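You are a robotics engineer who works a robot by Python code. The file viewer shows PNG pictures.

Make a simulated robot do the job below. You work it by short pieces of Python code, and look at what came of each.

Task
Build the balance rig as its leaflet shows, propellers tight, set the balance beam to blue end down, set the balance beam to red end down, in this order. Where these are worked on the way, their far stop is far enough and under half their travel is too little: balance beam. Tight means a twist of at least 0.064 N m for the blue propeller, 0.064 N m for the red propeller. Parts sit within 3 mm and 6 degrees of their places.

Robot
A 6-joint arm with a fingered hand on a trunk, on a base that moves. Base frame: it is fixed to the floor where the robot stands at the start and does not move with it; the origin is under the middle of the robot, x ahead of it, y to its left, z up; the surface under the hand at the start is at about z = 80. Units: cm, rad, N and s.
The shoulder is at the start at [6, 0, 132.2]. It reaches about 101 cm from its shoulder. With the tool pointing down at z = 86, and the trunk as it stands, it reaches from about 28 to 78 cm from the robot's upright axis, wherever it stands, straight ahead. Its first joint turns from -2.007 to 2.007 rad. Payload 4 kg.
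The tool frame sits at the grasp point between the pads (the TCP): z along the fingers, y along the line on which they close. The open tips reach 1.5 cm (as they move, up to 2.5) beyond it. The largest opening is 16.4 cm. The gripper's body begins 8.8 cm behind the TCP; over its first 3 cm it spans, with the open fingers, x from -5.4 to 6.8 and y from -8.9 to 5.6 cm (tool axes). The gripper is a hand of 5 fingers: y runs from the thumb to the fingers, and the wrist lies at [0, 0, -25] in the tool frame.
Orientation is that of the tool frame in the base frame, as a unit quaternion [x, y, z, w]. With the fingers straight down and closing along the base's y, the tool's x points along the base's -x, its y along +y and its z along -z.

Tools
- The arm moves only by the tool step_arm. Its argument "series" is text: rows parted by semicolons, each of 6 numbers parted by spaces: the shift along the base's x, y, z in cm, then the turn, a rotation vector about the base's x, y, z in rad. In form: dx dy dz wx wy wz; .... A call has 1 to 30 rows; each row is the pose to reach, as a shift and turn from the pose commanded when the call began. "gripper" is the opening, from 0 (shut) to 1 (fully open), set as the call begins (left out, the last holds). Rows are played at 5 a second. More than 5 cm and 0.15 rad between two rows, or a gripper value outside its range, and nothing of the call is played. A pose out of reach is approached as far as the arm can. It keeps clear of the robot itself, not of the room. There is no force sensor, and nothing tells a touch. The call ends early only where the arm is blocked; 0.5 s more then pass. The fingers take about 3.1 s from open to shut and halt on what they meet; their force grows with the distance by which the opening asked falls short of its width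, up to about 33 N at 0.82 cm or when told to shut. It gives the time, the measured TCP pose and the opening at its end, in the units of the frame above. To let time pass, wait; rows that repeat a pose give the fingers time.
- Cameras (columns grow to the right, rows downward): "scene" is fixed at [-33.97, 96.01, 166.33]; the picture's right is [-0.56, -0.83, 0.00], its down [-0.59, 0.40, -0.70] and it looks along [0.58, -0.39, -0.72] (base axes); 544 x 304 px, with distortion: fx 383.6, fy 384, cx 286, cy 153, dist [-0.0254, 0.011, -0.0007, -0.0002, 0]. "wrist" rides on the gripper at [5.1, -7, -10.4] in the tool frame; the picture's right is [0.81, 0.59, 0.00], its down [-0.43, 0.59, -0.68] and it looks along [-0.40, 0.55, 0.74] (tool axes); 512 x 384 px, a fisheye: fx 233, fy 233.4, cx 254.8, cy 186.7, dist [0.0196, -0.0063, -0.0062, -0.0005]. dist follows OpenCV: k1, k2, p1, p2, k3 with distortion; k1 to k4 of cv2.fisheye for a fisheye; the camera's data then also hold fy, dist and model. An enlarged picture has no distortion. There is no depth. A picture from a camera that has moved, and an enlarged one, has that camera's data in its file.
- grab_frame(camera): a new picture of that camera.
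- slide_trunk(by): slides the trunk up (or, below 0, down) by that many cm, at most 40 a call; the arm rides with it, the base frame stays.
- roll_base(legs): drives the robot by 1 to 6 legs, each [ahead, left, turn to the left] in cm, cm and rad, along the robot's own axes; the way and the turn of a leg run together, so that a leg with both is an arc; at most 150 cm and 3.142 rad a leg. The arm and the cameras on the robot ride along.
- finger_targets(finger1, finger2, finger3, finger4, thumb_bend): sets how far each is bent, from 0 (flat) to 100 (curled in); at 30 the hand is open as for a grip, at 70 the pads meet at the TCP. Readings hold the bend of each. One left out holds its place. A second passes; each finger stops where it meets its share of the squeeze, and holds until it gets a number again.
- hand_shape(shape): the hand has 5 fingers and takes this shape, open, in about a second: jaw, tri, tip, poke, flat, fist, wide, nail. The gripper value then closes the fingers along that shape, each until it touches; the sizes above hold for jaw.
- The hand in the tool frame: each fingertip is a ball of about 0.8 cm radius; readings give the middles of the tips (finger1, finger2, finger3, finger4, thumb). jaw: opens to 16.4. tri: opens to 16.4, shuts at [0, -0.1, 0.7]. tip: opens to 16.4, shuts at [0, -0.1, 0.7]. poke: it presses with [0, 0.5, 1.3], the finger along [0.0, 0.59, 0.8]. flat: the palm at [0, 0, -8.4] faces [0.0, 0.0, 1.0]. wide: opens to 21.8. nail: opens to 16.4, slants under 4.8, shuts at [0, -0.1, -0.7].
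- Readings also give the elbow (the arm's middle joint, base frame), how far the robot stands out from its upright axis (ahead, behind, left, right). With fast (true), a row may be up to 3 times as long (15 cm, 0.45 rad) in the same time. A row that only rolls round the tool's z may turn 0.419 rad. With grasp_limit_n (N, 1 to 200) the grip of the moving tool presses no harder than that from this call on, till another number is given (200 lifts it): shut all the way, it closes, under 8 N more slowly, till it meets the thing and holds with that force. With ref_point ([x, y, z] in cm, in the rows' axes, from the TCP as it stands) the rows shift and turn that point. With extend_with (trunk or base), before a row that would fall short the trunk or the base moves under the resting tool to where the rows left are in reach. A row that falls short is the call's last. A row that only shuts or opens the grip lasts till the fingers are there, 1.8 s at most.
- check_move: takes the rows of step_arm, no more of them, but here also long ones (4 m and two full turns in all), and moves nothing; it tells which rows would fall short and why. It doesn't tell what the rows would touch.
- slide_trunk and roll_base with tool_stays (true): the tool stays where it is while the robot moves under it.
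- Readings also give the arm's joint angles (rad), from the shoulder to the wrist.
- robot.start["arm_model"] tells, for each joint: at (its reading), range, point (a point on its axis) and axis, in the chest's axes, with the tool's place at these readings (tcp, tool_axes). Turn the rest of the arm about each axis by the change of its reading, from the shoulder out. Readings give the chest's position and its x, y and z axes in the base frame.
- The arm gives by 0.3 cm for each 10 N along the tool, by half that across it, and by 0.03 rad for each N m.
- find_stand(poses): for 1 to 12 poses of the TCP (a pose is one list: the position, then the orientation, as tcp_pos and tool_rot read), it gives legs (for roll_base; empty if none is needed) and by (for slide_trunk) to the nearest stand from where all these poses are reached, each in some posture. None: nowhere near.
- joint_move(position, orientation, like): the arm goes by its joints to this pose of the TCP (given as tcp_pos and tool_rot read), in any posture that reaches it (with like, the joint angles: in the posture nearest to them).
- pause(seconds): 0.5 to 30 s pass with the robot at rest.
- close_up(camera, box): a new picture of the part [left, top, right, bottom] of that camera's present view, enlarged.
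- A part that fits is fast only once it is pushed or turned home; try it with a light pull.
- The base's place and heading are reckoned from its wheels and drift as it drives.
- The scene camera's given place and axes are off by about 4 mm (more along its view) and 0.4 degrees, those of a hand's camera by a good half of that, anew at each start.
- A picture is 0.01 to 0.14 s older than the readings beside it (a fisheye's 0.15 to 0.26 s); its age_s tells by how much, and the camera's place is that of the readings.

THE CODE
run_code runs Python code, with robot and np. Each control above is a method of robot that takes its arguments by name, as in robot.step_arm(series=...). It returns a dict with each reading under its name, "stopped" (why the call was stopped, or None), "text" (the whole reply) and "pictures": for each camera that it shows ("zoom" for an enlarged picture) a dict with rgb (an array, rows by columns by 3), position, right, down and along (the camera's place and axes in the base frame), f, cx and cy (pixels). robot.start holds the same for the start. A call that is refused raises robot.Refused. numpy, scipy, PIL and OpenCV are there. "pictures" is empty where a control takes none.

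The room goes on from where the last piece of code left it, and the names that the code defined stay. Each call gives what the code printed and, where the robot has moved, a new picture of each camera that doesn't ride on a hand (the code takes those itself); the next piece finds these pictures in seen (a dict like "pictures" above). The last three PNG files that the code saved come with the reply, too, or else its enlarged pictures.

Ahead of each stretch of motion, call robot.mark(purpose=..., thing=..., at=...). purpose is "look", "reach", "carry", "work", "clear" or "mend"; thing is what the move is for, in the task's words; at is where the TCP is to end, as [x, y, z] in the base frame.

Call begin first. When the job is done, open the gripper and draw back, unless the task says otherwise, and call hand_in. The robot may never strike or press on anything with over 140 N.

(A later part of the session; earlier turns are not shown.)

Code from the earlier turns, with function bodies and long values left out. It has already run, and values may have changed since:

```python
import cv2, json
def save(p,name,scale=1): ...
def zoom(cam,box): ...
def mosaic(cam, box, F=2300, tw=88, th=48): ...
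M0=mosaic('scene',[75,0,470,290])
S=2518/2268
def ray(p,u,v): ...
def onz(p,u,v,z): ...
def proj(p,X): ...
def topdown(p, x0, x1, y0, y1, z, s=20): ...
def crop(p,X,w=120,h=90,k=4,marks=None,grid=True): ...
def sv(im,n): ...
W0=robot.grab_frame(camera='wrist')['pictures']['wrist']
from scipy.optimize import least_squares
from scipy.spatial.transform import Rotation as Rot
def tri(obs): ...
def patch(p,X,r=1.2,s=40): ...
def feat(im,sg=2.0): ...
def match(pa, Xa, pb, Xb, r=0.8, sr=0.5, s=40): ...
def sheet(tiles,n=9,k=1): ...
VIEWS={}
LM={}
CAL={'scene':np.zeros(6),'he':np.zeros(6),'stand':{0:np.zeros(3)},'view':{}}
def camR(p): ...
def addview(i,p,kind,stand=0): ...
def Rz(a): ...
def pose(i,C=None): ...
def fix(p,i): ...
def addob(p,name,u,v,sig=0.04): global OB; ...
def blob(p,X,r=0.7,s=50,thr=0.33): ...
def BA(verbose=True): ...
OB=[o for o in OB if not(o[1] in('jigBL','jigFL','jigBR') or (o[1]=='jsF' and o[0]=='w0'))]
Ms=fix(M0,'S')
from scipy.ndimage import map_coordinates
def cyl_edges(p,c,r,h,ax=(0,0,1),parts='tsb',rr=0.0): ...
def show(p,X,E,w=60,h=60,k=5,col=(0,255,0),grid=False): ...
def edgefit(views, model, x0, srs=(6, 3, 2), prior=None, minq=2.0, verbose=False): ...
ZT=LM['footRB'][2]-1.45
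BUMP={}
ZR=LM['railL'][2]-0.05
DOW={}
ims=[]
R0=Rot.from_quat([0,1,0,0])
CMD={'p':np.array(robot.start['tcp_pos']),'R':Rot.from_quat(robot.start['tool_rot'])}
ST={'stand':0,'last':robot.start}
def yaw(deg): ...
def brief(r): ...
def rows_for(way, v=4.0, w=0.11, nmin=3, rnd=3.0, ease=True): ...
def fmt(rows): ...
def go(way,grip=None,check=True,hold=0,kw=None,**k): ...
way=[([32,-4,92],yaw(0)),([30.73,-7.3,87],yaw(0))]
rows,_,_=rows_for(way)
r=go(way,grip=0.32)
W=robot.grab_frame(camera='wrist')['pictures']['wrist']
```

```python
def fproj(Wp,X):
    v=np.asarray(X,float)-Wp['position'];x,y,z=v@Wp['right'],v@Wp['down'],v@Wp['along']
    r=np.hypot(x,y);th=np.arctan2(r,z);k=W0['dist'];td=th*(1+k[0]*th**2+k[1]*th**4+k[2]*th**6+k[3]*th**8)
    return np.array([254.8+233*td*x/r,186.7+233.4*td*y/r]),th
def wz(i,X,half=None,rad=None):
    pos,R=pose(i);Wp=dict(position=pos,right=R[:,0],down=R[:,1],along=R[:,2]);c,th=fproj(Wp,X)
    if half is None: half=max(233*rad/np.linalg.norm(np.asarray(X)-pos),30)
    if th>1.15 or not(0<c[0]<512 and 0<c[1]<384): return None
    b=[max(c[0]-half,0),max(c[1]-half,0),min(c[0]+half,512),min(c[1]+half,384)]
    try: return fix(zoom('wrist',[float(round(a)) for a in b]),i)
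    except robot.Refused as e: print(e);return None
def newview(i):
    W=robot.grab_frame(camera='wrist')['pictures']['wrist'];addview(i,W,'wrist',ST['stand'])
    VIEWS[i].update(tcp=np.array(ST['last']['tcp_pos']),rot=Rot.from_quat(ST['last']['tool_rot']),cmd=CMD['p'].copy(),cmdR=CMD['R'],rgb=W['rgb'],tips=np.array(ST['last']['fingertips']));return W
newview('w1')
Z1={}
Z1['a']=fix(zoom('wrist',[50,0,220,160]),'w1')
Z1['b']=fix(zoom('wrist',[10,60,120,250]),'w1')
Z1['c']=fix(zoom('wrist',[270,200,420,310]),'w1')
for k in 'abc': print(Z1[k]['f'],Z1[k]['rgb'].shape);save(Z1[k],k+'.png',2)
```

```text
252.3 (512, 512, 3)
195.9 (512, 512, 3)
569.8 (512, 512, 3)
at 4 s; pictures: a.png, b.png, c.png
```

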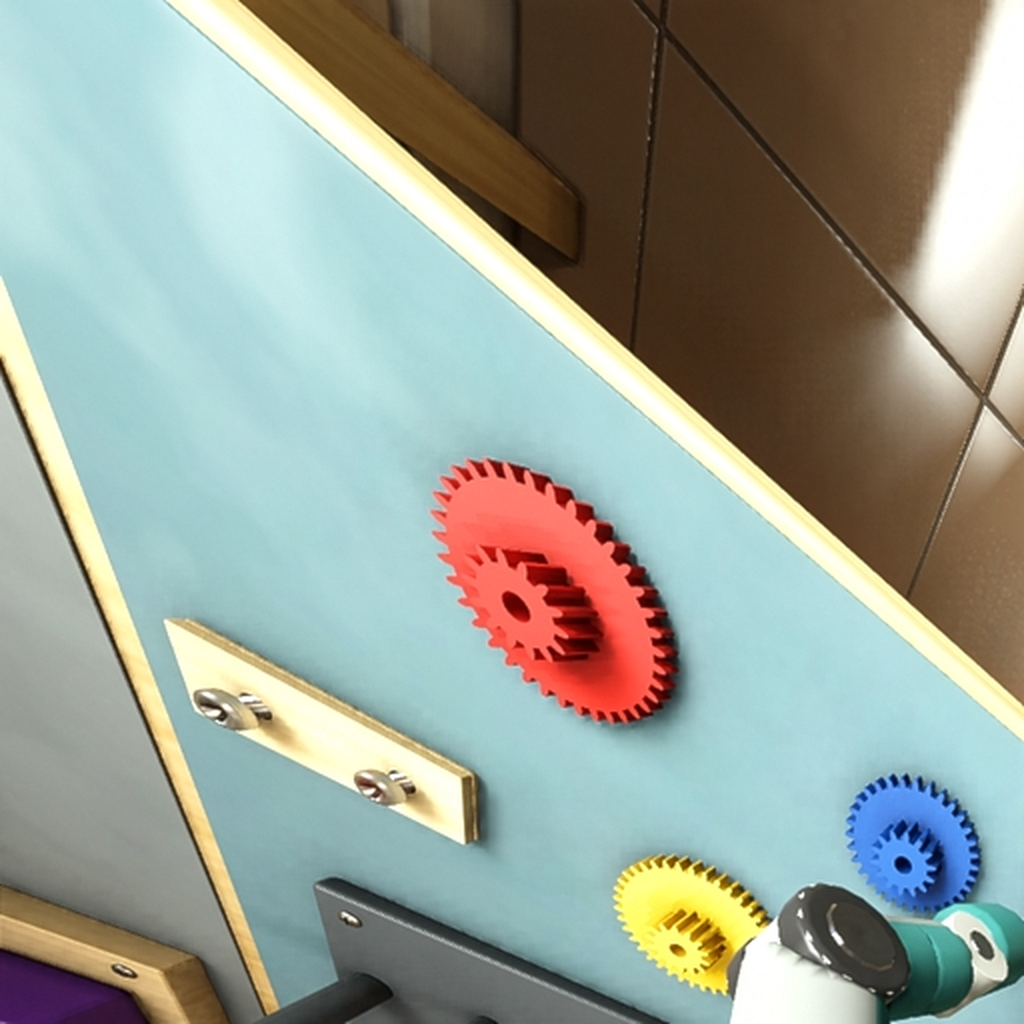

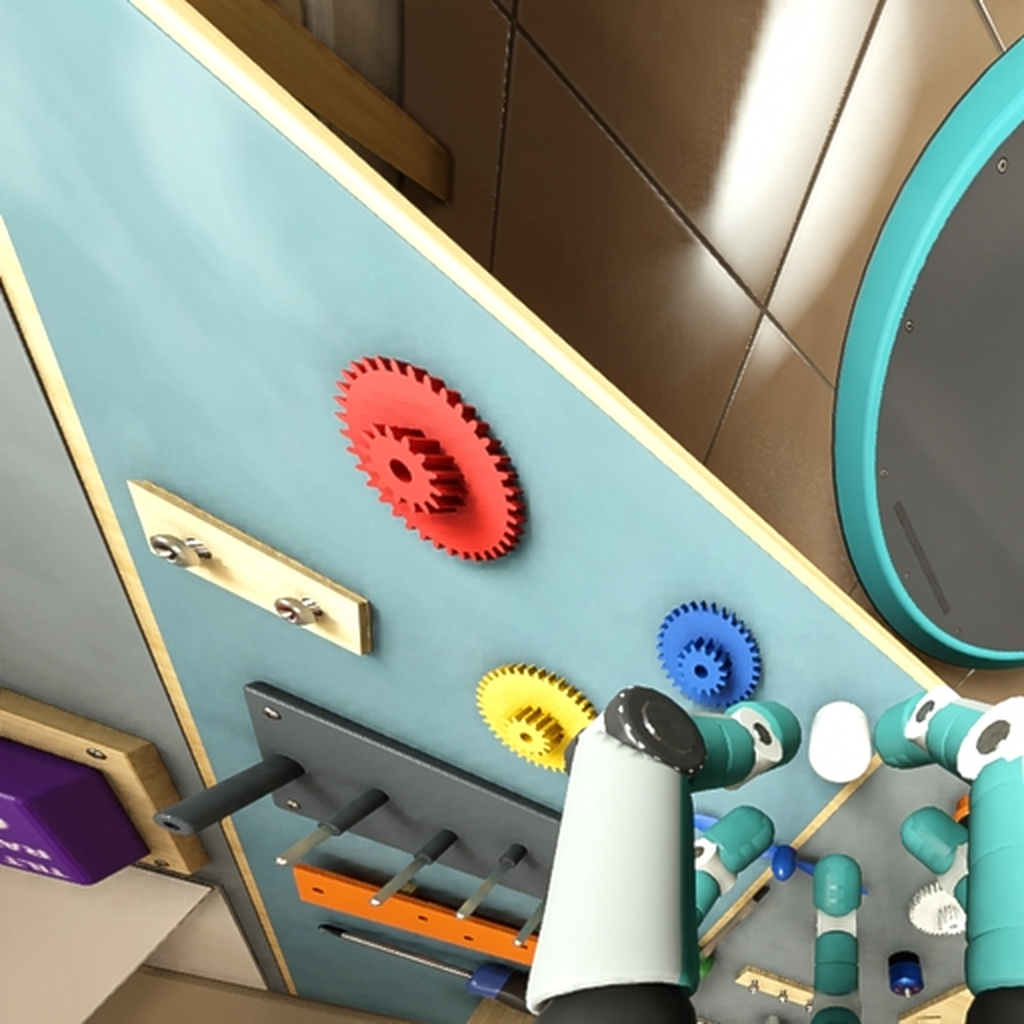

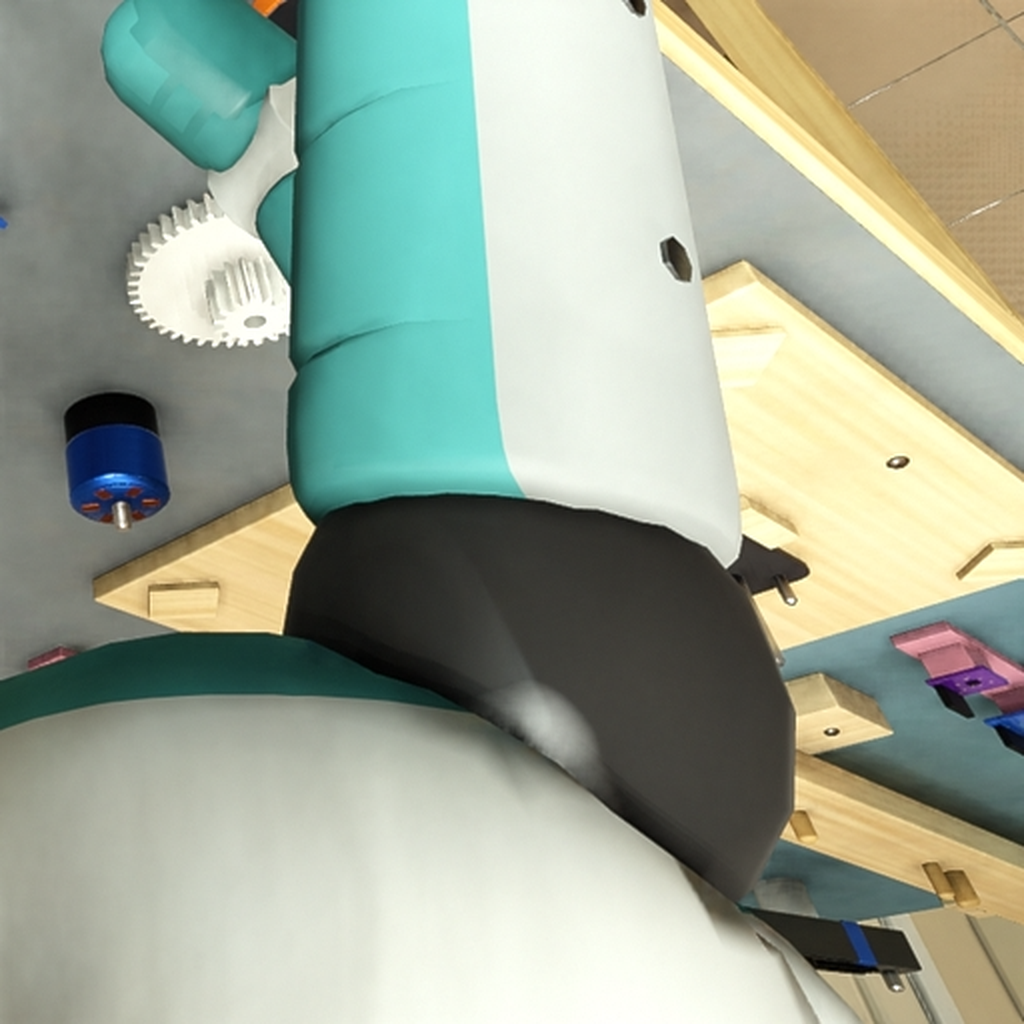

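```python
import inspect
SC={}  # landmark name -> blob radius
def newlm(n,su,sv_,z,r=0.6,thr=0.33,disp=True):
    Ms=fix(M0,'S');X=onz(Ms,su*(S if disp else 1),sv_*(S if disp else 1),z);b=blob(Ms,X,r,thr=thr)
    if b is not None: X=b
    LM[n]=X;SC[n]=(r,thr);addob(Ms,n,*proj(Ms,X),0.03)
def observe(i,names,clicks={},maxd=0.45,sig=0.03):
    tiles=[];Ms=fix(M0,'S')
    for n in names:
        r,thr=SC.get(n,(0.6,0.33))
        if n in clicks:
            p,u,v=clicks[n];p=fix(p,i);so=[o for o in OB if o[0]=='S' and o[1]==n][0][2]
            X,_=tri([(p,(u-.5)/2,(v-.5)/2),(Ms,Ms['cx']+Ms['f']*so[0]/so[2],Ms['cy']+Ms['f']*so[1]/so[2])]);LM[n]=X
            X=onz(p,(u-.5)/2,(v-.5)/2,X[2])
        else: X=LM[n]
        w=wz(i,X,rad=1.5)
        if w is None: continue
        b=blob(w,X,r+0.15,thr=thr)
        if b is not None: b=blob(w,b,r,thr=thr)
        ok=b is not None and np.linalg.norm(b-X)<maxd
        if ok: addob(w,n,*proj(w,b),sig)
        a=patch(w,b if ok else X);cv2.drawMarker(a,(48,48),(0,255,0) if ok else (255,0,0),cv2.MARKER_CROSS,7,1);cv2.putText(a,n,(2,12),0,0.4,(255,255,0),1)
        s_=patch(Ms,LM[n]);cv2.drawMarker(s_,(48,48),(0,255,0),cv2.MARKER_CROSS,7,1)
        tiles.append(np.vstack([a,s_]))
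    return sheet(tiles,min(len(tiles),11),1.4)
def drop(i,*ns):
    global OB
    OB=[o for o in OB if not(o[0]==i and o[1] in ns)]
newlm('gR',1961,407,81.2,.45,.25);newlm('gY',1837,398,81.2,.45,.25);newlm('gB',1904,468,81.2,.45,.25);newlm('gW',1684,587,81.2,.45,.2)
newlm('gs2',1811,322,80.28);newlm('gs3',1686,438,80.28);newlm('footRF',1232,931,81.07);newlm('railR',1176,873,82.47);newlm('jsL',1354,846,80.5);newlm('jsR',1537,666,80.5)
newlm('op4',1645,258,81.05);newlm('op5',1611,290,81.05);newlm('ps',1764,249,81.2)
clicks={'gR':(Z1['a'],516,606),'gY':(Z1['a'],677,950),'gB':(Z1['a'],903,864),'gs2':(Z1['a'],350,918),'gW':(Z1['c'],255,321),'jsF':(Z1['c'],898,462),'footRF':(Z1['c'],831,731),'op4':(Z1['b'],318,890),'op5':(Z1['b'],423,918),'op3':(Z1['b'],469,938),'ps':(Z1['b'],96,754)}
sv(observe('w1',list(clicks),clicks),'a.png')
for n in clicks: print(n,LM[n])
```

```text
gR [ 36.03  -22.504  81.325]
gY [ 41.914 -15.97   81.382]
gB [ 33.256 -13.315  81.392]
gs2 [ 51.18  -23.48   80.348]
gW [32.453  8.478 81.464]
jsF [20.557 27.339 80.521]
footRF [25.592 49.688 81.064]
op4 [ 64.063 -18.529  81.123]
op5 [ 62.025 -13.419  81.134]
op3 [ 62.435 -10.123  80.058]
ps [ 60.327 -27.738  80.764]
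at 4 s; pictures: a.png
```

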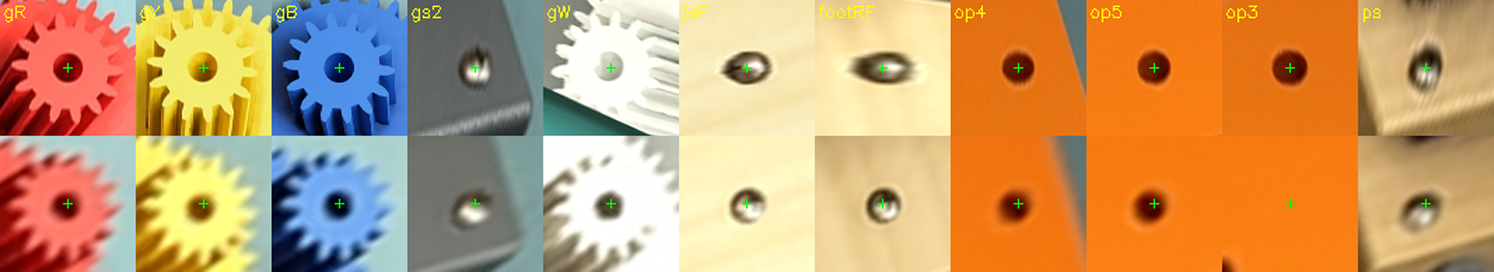

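```python
drop('w1','op3');LM['op3']=np.array([60.0,-7.5,81.05])
EQZ=[['footRB','footLF','footLB','footRF'],['jsB','jsF','jsL','jsR'],['op1','op2','op3','op4','op5'],['bp1','bp2'],['oh1','oh2'],['post1','post2'],['gs','gs2','gs3'],['railL','railR'],['gR','gY','gB']]
def BA(verbose=True):
    names=sorted({o[1] for o in OB if sum(q[1]==o[1] for q in OB)>=2 or any(o[1] in g for g in EQZ)})
    obs=[o for o in OB if o[1] in names]
    wv=[i for i in VIEWS if VIEWS[i]['kind']=='wrist' and any(o[0]==i for o in obs)]
    st=[s for s in CAL['stand'] if s!=0]
    x0=np.concatenate([CAL['scene'],CAL['he']]+[CAL['stand'][s] for s in st]+[CAL['view'].get(i,np.zeros(6)) for i in wv]+[LM[n] for n in names])
    def un(x):
        C={'scene':x[:6],'he':x[6:12],'stand':{0:np.zeros(3)},'view':{}};k=12
        for s in st: C['stand'][s]=x[k:k+3];k+=3
        for i in wv: C['view'][i]=x[k:k+6];k+=6
        return C,x[k:].reshape(-1,3)
    vi=['S']+wv;oi=np.array([vi.index(o[0]) for o in obs]);li=np.array([names.index(o[1]) for o in obs]);D=np.array([o[2] for o in obs]);sg=np.array([o[3] for o in obs])
    G=[[names.index(n) for n in g if n in names] for g in EQZ]
    def f(x,raw=False):
        C,L=un(x);P=[pose(i,C) for i in vi];pos=np.array([p[0] for p in P])[oi];R=np.array([p[1] for p in P])[oi]
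        e=np.cross(L[li]-pos,np.einsum('nij,nj->ni',R,D))
        if raw: return np.linalg.norm(e,axis=1)
        e=e/sg[:,None];nn=np.linalg.norm(e,axis=1,keepdims=True);e=e/np.sqrt(np.sqrt(1+(nn/2)**2))
        r=[e.ravel(),C['scene']/[.4,.4,.7,.005,.005,.005],C['he']/[.2,.2,.2,.003,.003,.003]]
        r+=[C['stand'][s]/[3,3,.05] for s in st]+[C['view'][i]/[.1,.1,.1,.0025,.0025,.0025] for i in wv]
        for g in G:
            if len(g)>1: z=L[g,2];r.append((z-z.mean())/0.02)
        return np.concatenate(r)
    s=least_squares(f,x0,x_scale='jac',max_nfev=15)
    C,L=un(s.x);CAL.update(C)
    for n,X in zip(names,L): LM[n]=X.copy()
    e=f(s.x,True)
    if verbose:
        print('scene',C['scene'][:3],C['scene'][3:]*1000,'he',C['he'][:3],C['he'][3:]*1000,'stands',C['stand'])
        for i in wv[-4:]: print(' view',i,C['view'][i][:3],C['view'][i][3:]*1000)
        print('rms',np.sqrt((e**2).mean()),'worst',[(obs[k][0],obs[k][1],round(float(e[k]),2)) for k in np.argsort(-e)[:5]])
BA();Ms=fix(M0,'S')
print({n:LM[n] for n in ['footRB','footLF','railL','railR','gB']})
w=wz('w1',[30.7,-7.3,81],rad=3)
mod=lambda p,x: cyl_edges(p,[x[0],x[1],x[2]],1.4,x[3]-x[2])
x=edgefit([Ms,w],mod,[30.75,-7.3,79.65,82.1],verbose=True)
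sv(np.hstack([show(Ms,[x[0],x[1],81],mod(Ms,x),50,50,6),show(w,[x[0],x[1],81],mod(w,x),300,300,1)]),'a.png')
BR=x
# nominal camera pose in the tool frame, and the hand's true pose from a fitted view
def toolpose(i):
    v=VIEWS[i];n=CAL['view'].get(i,np.zeros(6));s=CAL['stand'][v['stand']]
    dR=Rot.from_rotvec(n[3:]);p=v['pos']+n[:3]+dR.apply(v['tcp']-v['pos']);R=dR*v['rot']
    return Rz(s[2])@p+[s[0],s[1],0],Rot.from_rotvec([0,0,s[2]])*R
p,R=toolpose('w1');print(p,(R*R0.inv()).as_rotvec()*1000, 'cmd',CMD['p'])
def truecmd():
    ps=[]
    for d in np.linspace(0,0.09,4):
        c=robot.check_move(series=f'{d} {d} {d} 0 0 0');k=[k for k in c if k.startswith('fingertips')][0]
        ps.append(np.mean(c[k],0)-d)
    return np.mean(ps,0)
print('check_move tips centre',truecmd(),np.mean(r['fingertips'],0))
```

```text
scene [-0.052  0.029  0.203] [-1.135  3.374  3.525] he [ 0.006  0.002 -0.021] [-0.005 -0.461 -3.309] stands {0: array([0., 0., 0.])}
 view w0 [-0.002 -0.006  0.023] [-1.159 -1.421  1.288]
 view w1 [-0.001  0.004 -0.019] [ 0.11  -0.028  0.189]
rms 0.006891608044470331 worst [('S', 'gB', 0.02), ('S', 'gR', 0.01), ('S', 'gW', 0.01), ('w1', 'gW', 0.01), ('w0', 'footLF', 0.01)]
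{'footRB': array([33.792, 52.123, 81.139]), 'footLF': array([14.406, 86.987, 81.145]), 'railL': array([18.375, 88.692, 82.538]), 'railR': array([29.834, 50.418, 82.538]), 'gB': array([ 33.274, -13.283,  81.459])}
fit [30.769 -7.293 79.708 82.207] rms 0.69
[30.538 -7.604 87.182] [-3.89   1.971  0.189] cmd [30.73 -7.3  87.  ]
check_move tips centre [30.605 -7.495 86.42 ] [ 0.042 -0.006  0.682]
at 4 s; pictures: scene, a.png
```

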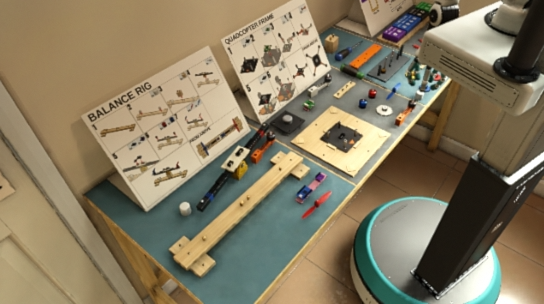

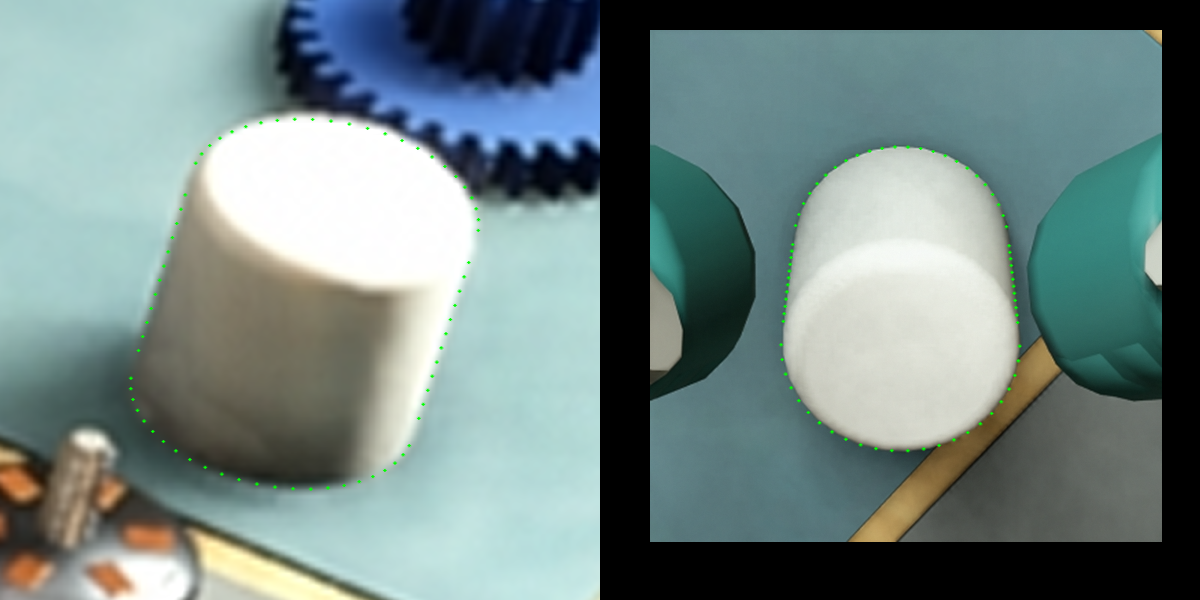

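```python
CMD['p']=np.array([30.605,-7.495,87.1])
def err(): return np.array(ST['last']['tcp_pos'])-CMD['p']
def grip(g,lim=None):
    a=dict(series='0 0 0 0 0 0',gripper=float(g))
    if lim: a['grasp_limit_n']=lim
    r=robot.step_arm(**a);brief(r);print('  tips',r['fingertips']);return r
e=err()
go([(np.array([30.77,-7.29,82.15])-e,None)],v=2.0,check=False)
r=grip(0,25)
newview('w2');w=wz('w2',[30.7,-7.3,81],rad=3.5)
save(w,'a.png',2)
```

```text
t 5.4 tcp [31.0, -7.09, 82.02] err [ 0.165  0.085 -0.03 ] [6. 0. 0.] open 5.23 stopped None
  q [0.286, 1.023, 0.0, 2.37, -0.026, -0.251, -1.833] bend [57.0, 57.0, 57.0, 57.0, 57.0] chest [0.25, -0.0, 132.14]
t 6.9 tcp [30.97, -7.08, 82.06] err [0.135 0.095 0.01 ] [6. 0. 0.] open 2.14 stopped None
  q [0.286, 1.021, 0.0, 2.372, -0.026, -0.251, -1.833] bend [64.0, 64.0, 64.0, 64.0, 65.0] chest [0.23, -0.0, 132.14]
  tips [[1.86, -0.6, 0.72], [1.2, 1.62, 0.83], [-1.22, 1.47, 0.6], [-1.8, -0.55, 0.64], [0.01, -1.98, 0.73]]
at 7 s; pictures: scene, a.png
```

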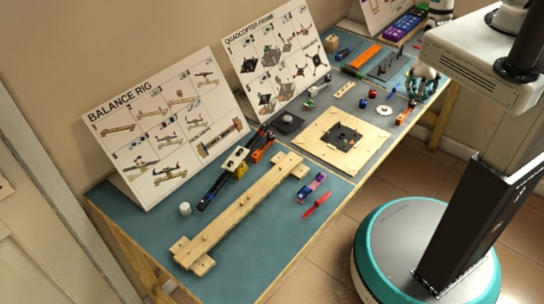

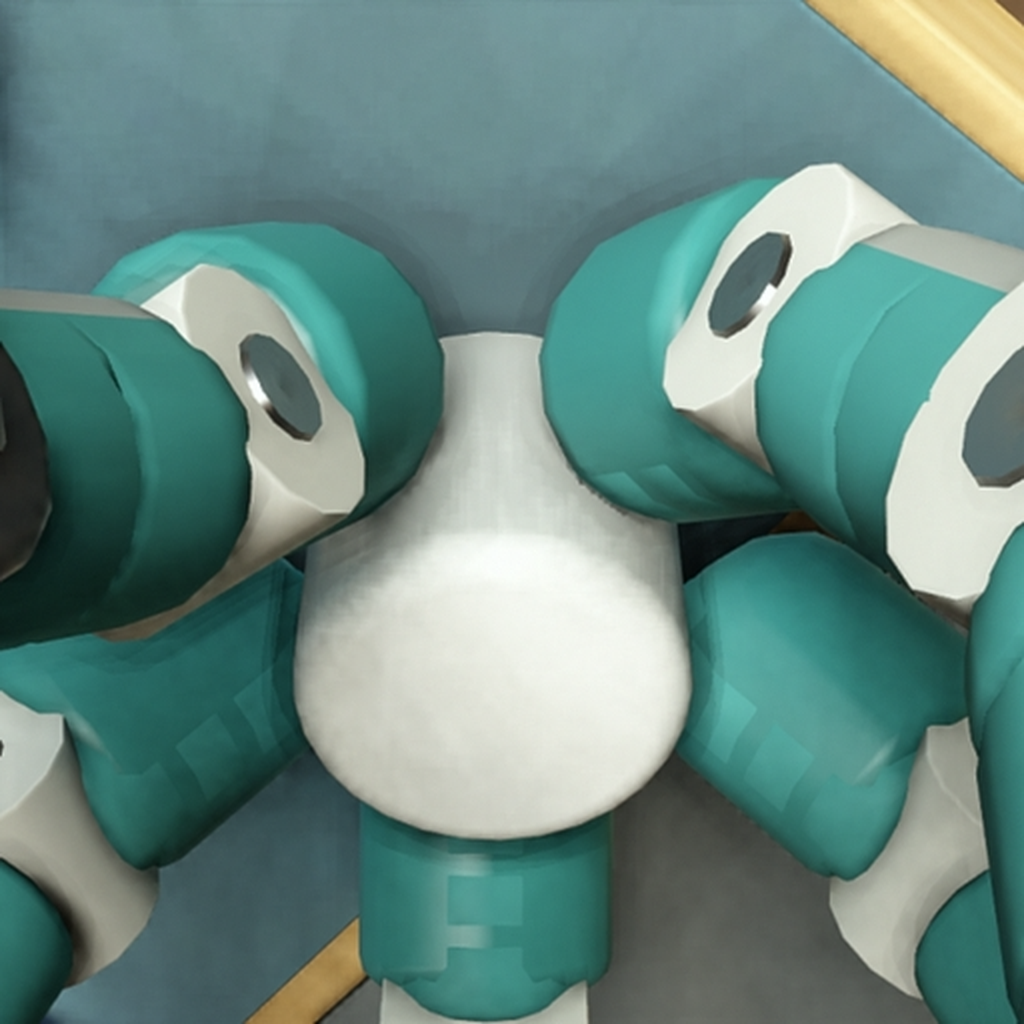

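```python
def totool(p,i=None):
    i=i or p['vid'];q=fix(p,i);tp,tR=toolpose(i);Ri=tR.inv()
    q.update(position=Ri.apply(q['position']-tp),right=Ri.apply(q['right']),down=Ri.apply(q['down']),along=Ri.apply(q['along']));return q
def tealmask(p,k=9):
    im=p['rgb'].astype(int);m=((im[...,1]-im[...,0]>0.33*im[...,1])&(im[...,1]>25)&(im[...,1]>=im[...,2]-3)).astype(np.uint8)
    return cv2.dilate(m,np.ones((k,k),np.uint8))==0
wt=totool(w);print(wt['position'])
def bump_model(p,x):
    c=[x[0],x[1],x[2]];ax=[x[3],x[4],-1]
    E=cyl_edges(p,c,1.4,2.5,ax);E[1]=E[1][9:15];E[2]=E[2][8:];E[3]=E[3][8:];return E
x=edgefit([wt],bump_model,[0,0,2.35,0,0],prior=[1,1,.03,.02,.02],verbose=True)
sv(show(wt,[0,0,1],bump_model(wt,x),250,250,2),'a.png');INH=x
Ms=fix(M0,'S');ZR=LM['railL'][2]-0.05
for n in DOW:
    mod=lambda p,x: cyl_edges(p,[x[0],x[1],ZR],x[2],x[3],parts='sb')
    DOW[n]=edgefit([Ms],mod,DOW[n],srs=(3,2,2),prior=[1,1,1,.001],verbose=True)
```

```text
[  5.133  -7.045 -10.409]
fit [-0.166  0.164  2.403  0.003 -0.017] rms 0.7
fit [19.811 83.913  0.401  0.9  ] rms 0.42
fit [23.749 70.785  0.5    1.2  ] rms 0.45
fit [24.504 68.295  0.339  1.2  ] rms 0.42
fit [28.398 55.184  0.39   0.9  ] rms 0.25
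at 7 s; pictures: a.png
```

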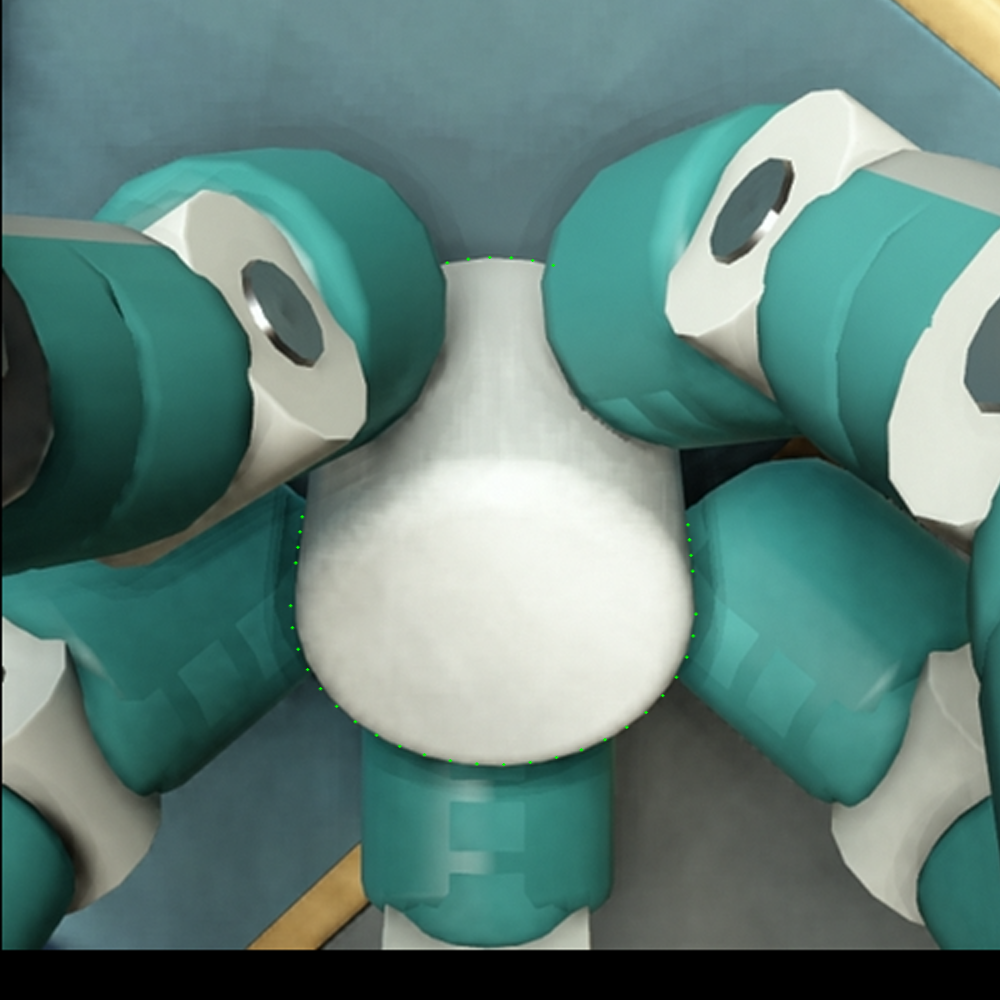

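```python
robot.mark(purpose='carry',thing='white bumper',at=[28.25,55.05,84.9])
p=CMD['p']
r=go([(p+[0,0,9],None),([28.25,55.05,92],None),([28.25,55.05,86.6],None)],v=4.0,rnd=4)
newview('w3')
def scz(X,rad=5):
    # one enlarged scene picture about the point X
    Ms=fix(M0,'S');v=np.asarray(X,float)-Ms['position'];x,y,z=v@Ms['right'],v@Ms['down'],v@Ms['along'];x/=z;y/=z
    r2=x*x+y*y;k=1-0.0254*r2+0.011*r2*r2;u=286+383.6*x*k;vv=153+384*y*k;h=max(384*rad/z,25.5)
    return fix(zoom('scene',[float(round(a)) for a in(max(u-h*1.77,0),max(vv-h,0),min(u+h*1.77,544),min(vv+h,304))]),'S')
s=scz([28.4,55.2,85]);save(s,'a.png',2)
w=wz('w3',[28.4,55.2,84],rad=4);save(w,'b.png',2)
sv(observe('w3',['footRB','footRF','railR','jsL','jsF','jsB','oh1','oh2','railL','footLF','footLB','bp1','tr2'][:12]),'c.png')
```

```text
t 8.8 tcp [30.81, -0.71, 90.94] err [  2.56 -55.76   4.34] [6. 6. 0.] open 2.29 stopped None
  q [0.04, 0.7, 0.0, 2.559, -0.061, -0.11, -1.552] bend [65.0, 65.0, 65.0, 66.0, 64.0] chest [0.22, 0.01, 132.14]
at 9 s; pictures: scene, a.png, b.png, c.png
```

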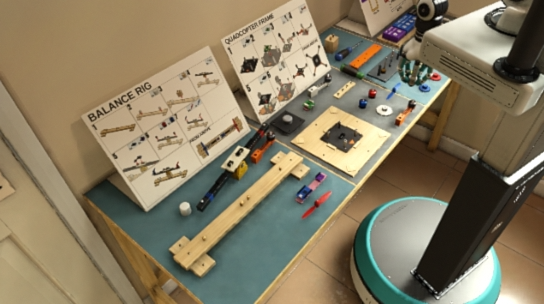

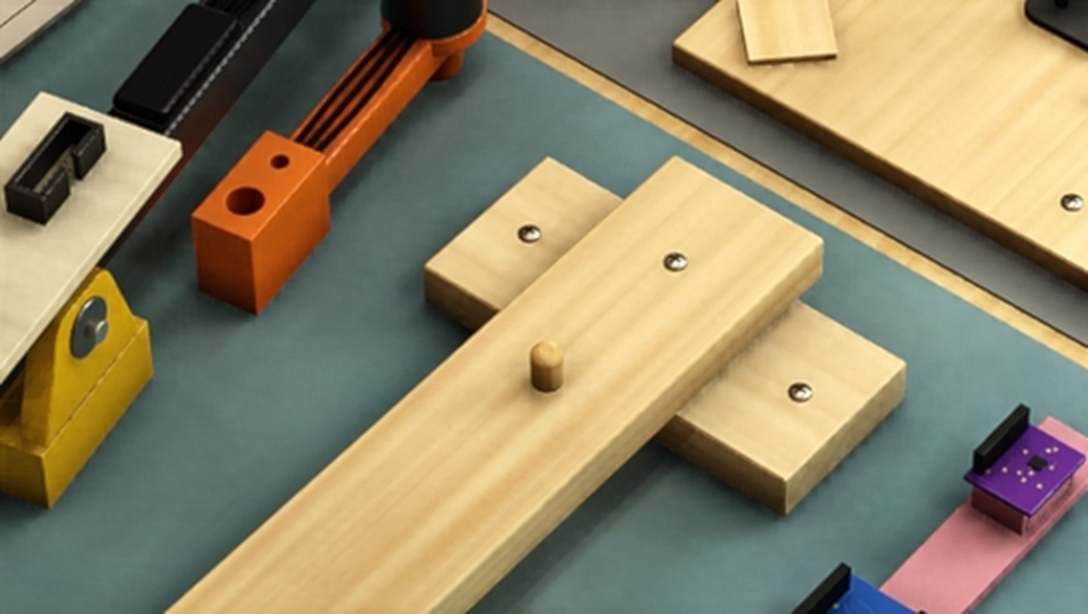

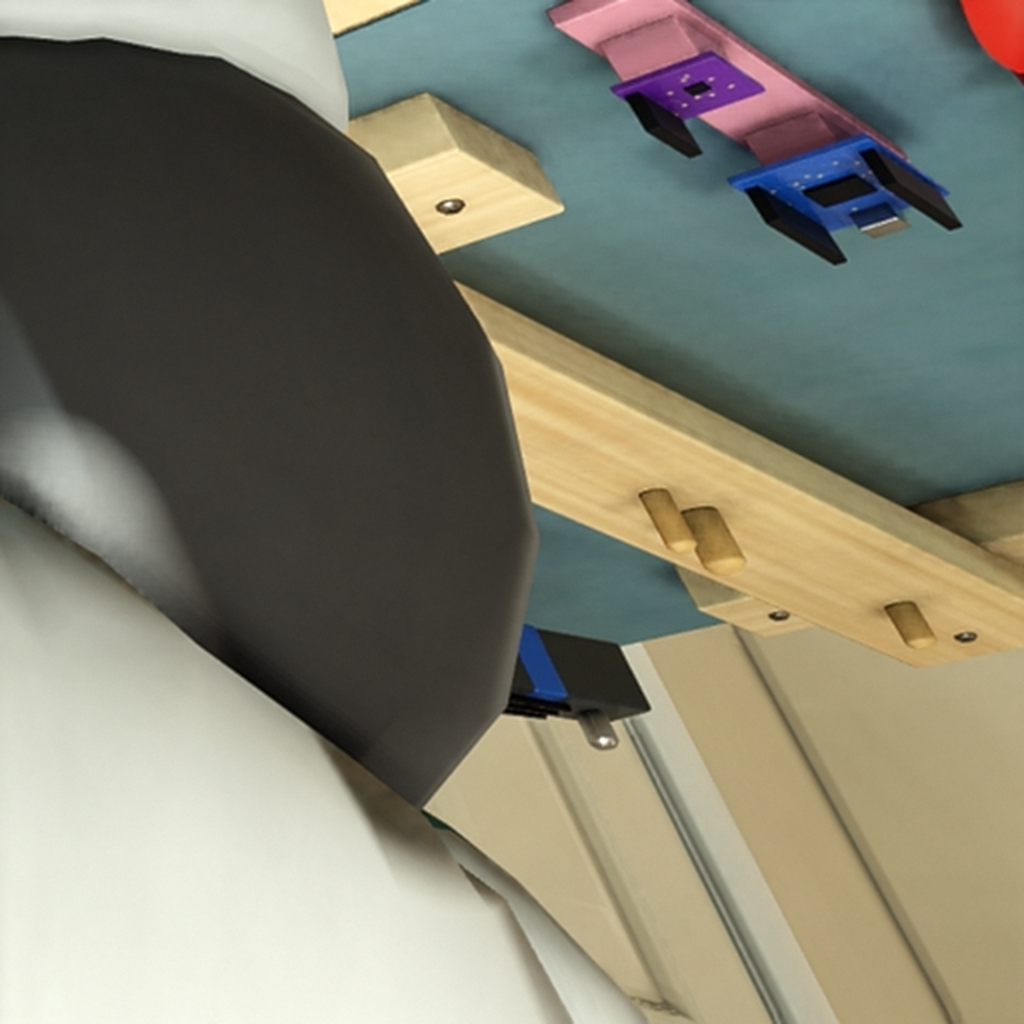

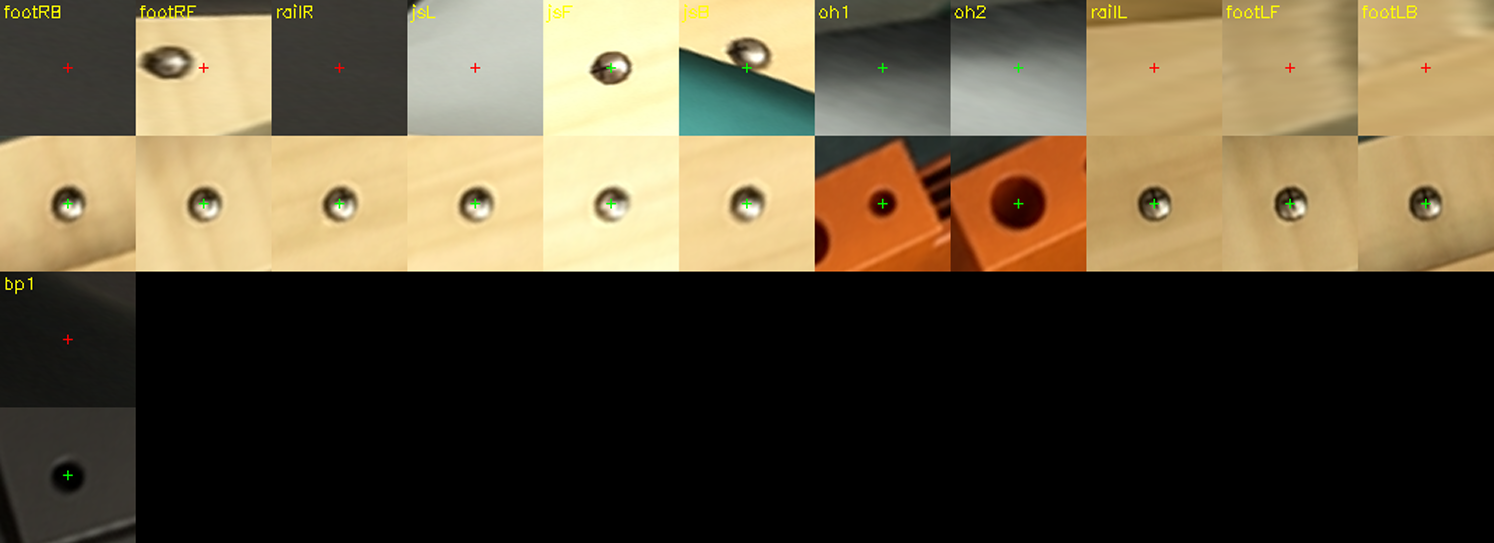

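```python
print(r['text'])
OB=[o for o in OB if o[0]!='w3']
def truecmd(tips=None):
    ps=[]
    for d in np.linspace(0,0.08,5):
        c=robot.check_move(series=f'{d} {d} {-d} 0 0 0');k=[k for k in c if k.startswith('fingertips')][0]
        ps.append(np.mean(c[k],0)-np.array([d,d,-d]))
    return np.mean(ps,0),np.array(c[k])
print(truecmd())
W=robot.grab_frame(camera='wrist')['pictures']['wrist'];save(W,'a.png',2);print({k:v for k,v in W.items() if k!='rgb'},VIEWS['w3']['pos'],VIEWS['w3']['R'].T)
```

```text
time: 8.8
tcp_pos: [30.81, -0.71, 90.94]
tool_rot: [0.0, 1.0, 0.003, -0.003]
opening: 2.29
shape: jaw
bend: [65.0, 65.0, 65.0, 66.0, 64.0]
fingertips: [[1.83, -0.49, 0.57], [1.08, 1.52, 0.61], [-1.1, 1.52, 0.54], [-1.67, -0.52, 0.58], [-0.02, -1.81, 0.55]]
joint angles: [0.04, 0.7, 0.0, 2.559, -0.061, -0.11, -1.552]
elbow: [31.8, -1.07, 156.59]
out of reach, approached as far as the arm can: row 7 (row 7: joint 3 at its end (1 is at the shoulder); short by 2.9 cm and 0.0 rad)
joints allow a turn about the tool's z of: [4.538, -1.396]
trunk travel left (down, up): [-85.0, 14.0]
robot x, y, heading: [-0.17, -0.44, 0.004]
stands out: [39.4, 30.8, 30.8, 30.8]
chest position: [0.22, 0.01, 132.14]
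chest axes: [[1.0, -0.0001, -0.0011], [0.0001, 1.0, -0.0005], [0.0011, 0.0005, 1.0]]
(array([30.82 , -0.66 , 90.464]), array([[29.1, -1.1, 90.4],
       [29.8,  0.9, 90.4],
       [32. ,  0.9, 90.4],
       [32.6, -1.1, 90.4],
       [30.9, -2.4, 90.4]]))
{'position': array([ 25.88,  -7.87, 101.36]), 'right': array([-0.809,  0.587,  0.011]), 'down': array([0.438, 0.59 , 0.679]), 'along': array([ 0.392,  0.554, -0.734]), 'f': 233.0, 'cx': 254.8, 'cy': 186.7, 'fy': 233.4, 'dist': array([ 0.02 , -0.006, -0.006, -0.001]), 'model': 'fisheye', 'age_s': 0.203} [ 25.88  -7.87 101.36] [[-0.809  0.587  0.011]
 [ 0.438  0.59   0.679]
 [ 0.392  0.554 -0.734]]
at 9 s; pictures: scene, a.png
```

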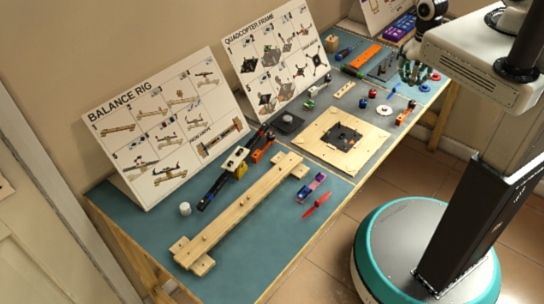

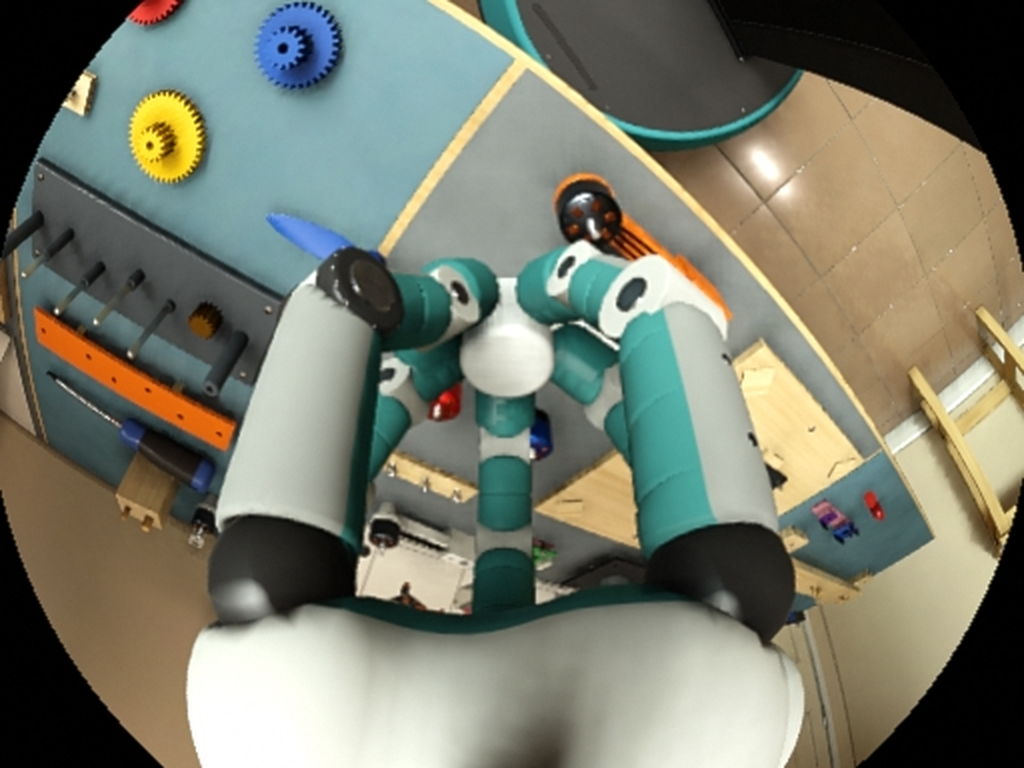

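```python
def pnp(i):
    obs=[o for o in OB if o[0]==i]
    def f(n):
        CAL['view'][i]=n;pos,R=pose(i)
        e=np.array([np.cross(LM[o[1]]-pos,R@o[2])/o[3] for o in obs]);nn=np.linalg.norm(e,axis=1,keepdims=True)
        return np.r_[(e/np.sqrt(np.sqrt(1+(nn/2)**2))).ravel(),n/np.array([.15,.15,.15,.006,.006,.006])*PW[0]]
    s=least_squares(f,CAL['view'].get(i,np.zeros(6)),x_scale='jac');f(s.x);pos,R=pose(i)
    e={o[1]:round(float(np.linalg.norm(np.cross(LM[o[1]]-pos,R@o[2]))),2) for o in obs}
    print('pnp',i,s.x[:3],s.x[3:]*1000,e);return e
PW=[1.0]
DEAD=set(['post1','post2','tr2','jigBL','jigFL','jigBR'])
def observe(i,names=None,sr=0.9,maxdist=60,minel=0.35,minc=0.6,thrd=0.12):
    global OB
    OB=[o for o in OB if o[0]!=i]
    tiles=[];Ms=fix(M0,'S');pos,R=pose(i)
    for n in (names or [n for n in LM if n not in DEAD]):
        X=LM[n];d=np.linalg.norm(X-pos)
        if d>maxdist or (pos[2]-X[2])/d<minel: continue
        r,thr=SC.get(n,(0.8 if n in('oh2','wa') else 0.6,0.33))
        w=wz(i,X,rad=2.2)
        if w is None: continue
        Y,c=match(Ms,X,w,X,r=0.75,sr=sr)
        if c<minc: continue
        b=blob(w,Y,r,thr=thr)
        if b is None or np.linalg.norm(b-Y)>thrd: continue
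        addob(w,n,*proj(w,b),0.03 if (pos[2]-X[2])/d>0.55 else 0.05)
        a=patch(w,b);cv2.drawMarker(a,(48,48),(0,255,0),cv2.MARKER_CROSS,7,1);cv2.putText(a,f'{n} {c:.2f}',(2,12),0,0.35,(255,0,255),1)
        tiles.append(a)
    e=pnp(i);bad=[n for n in e if e[n]>0.13]
    if bad: drop(i,*bad);pnp(i)
    return sheet(tiles,min(len(tiles),11),1.3) if tiles else np.zeros((10,10,3),np.uint8)
sv(observe('w3'),'a.png')
CMD['p']=np.array([30.82,-0.66,91.03])
way=[([36,8,91.5],yaw(0)),([36,30,92],yaw(0)),([28.25,55.05,91.5],None),([28.25,55.05,86.6],None)]
rows,_,_=rows_for(way,rnd=5);print(len(rows),robot.check_move(series=fmt(rows))['text'])
```

```text
pnp w3 [-0.165  0.056  0.098] [-3.578 -2.205  0.03 ] {'bp2': 0.01, 'op1': 0.02, 'op2': 0.03, 'op3': 0.02, 'wa': 0.05, 'gY': 0.0, 'gB': 0.02, 'gs2': 0.02, 'op4': 0.02, 'op5': 0.01}
20 every row is in reach
fingertips at the last pose, as now bent (base frame): [[26.5, 54.5, 86.0], [27.2, 56.5, 86.0], [29.4, 56.5, 86.0], [30.0, 54.5, 86.0], [28.3, 53.2, 86.0]]
at 9 s; pictures: scene, a.png
```

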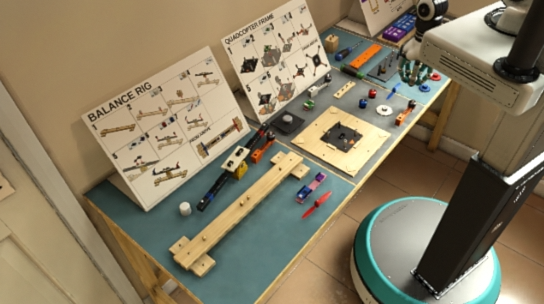

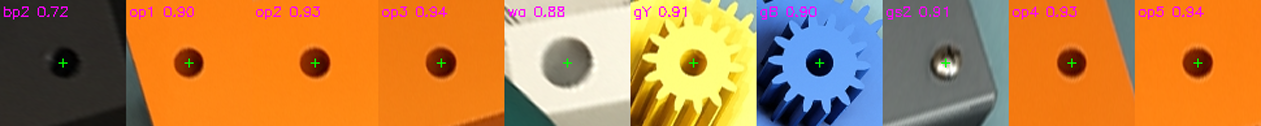

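```python
def go(way,grip=None,check=True,hold=0,kw=None,**k):
    rows,p,R=rows_for(way,**k)
    if hold: rows=np.vstack([rows]+[rows[-1:]]*hold)
    assert len(rows)<=30,len(rows)
    c=robot.check_move(series=fmt(rows))
    assert c['text'].startswith('every row is in reach'),c['text']
    a=dict(series=fmt(rows));a.update(kw or {})
    if grip is not None: a['gripper']=float(grip)
    r=robot.step_arm(**a);CMD['p']=p;CMD['R']=R;brief(r)
    if 'out of reach' in r['text'] or r['stopped']: print(r['text'])
    return r
r=go(way,rnd=5)
newview('w4')
s=scz([28.4,55.2,85]);save(s,'a.png',2)
im=observe('w4');sv(im,'c.png')
w=wz('w4',[28.4,55.2,84],rad=4);save(w,'b.png',2)
```

```text
t 14.0 tcp [28.09, 55.19, 86.51] err [-0.16  0.14 -0.09] [4. 4. 0.] open 2.31 stopped None
  q [-1.187, 1.133, 0.0, 1.431, 0.01, 0.571, -0.393] bend [65.0, 65.0, 65.0, 66.0, 64.0] chest [0.15, 0.54, 132.12]
pnp w4 [ 0.047 -0.1    0.121] [ 0.625 -3.456  2.199] {'bp1': 0.0, 'bp2': 0.01, 'footLF': 0.01, 'footLB': 0.01, 'footRF': 0.01, 'railR': 0.0}
at 14 s; pictures: scene, a.png, c.png, b.png
```

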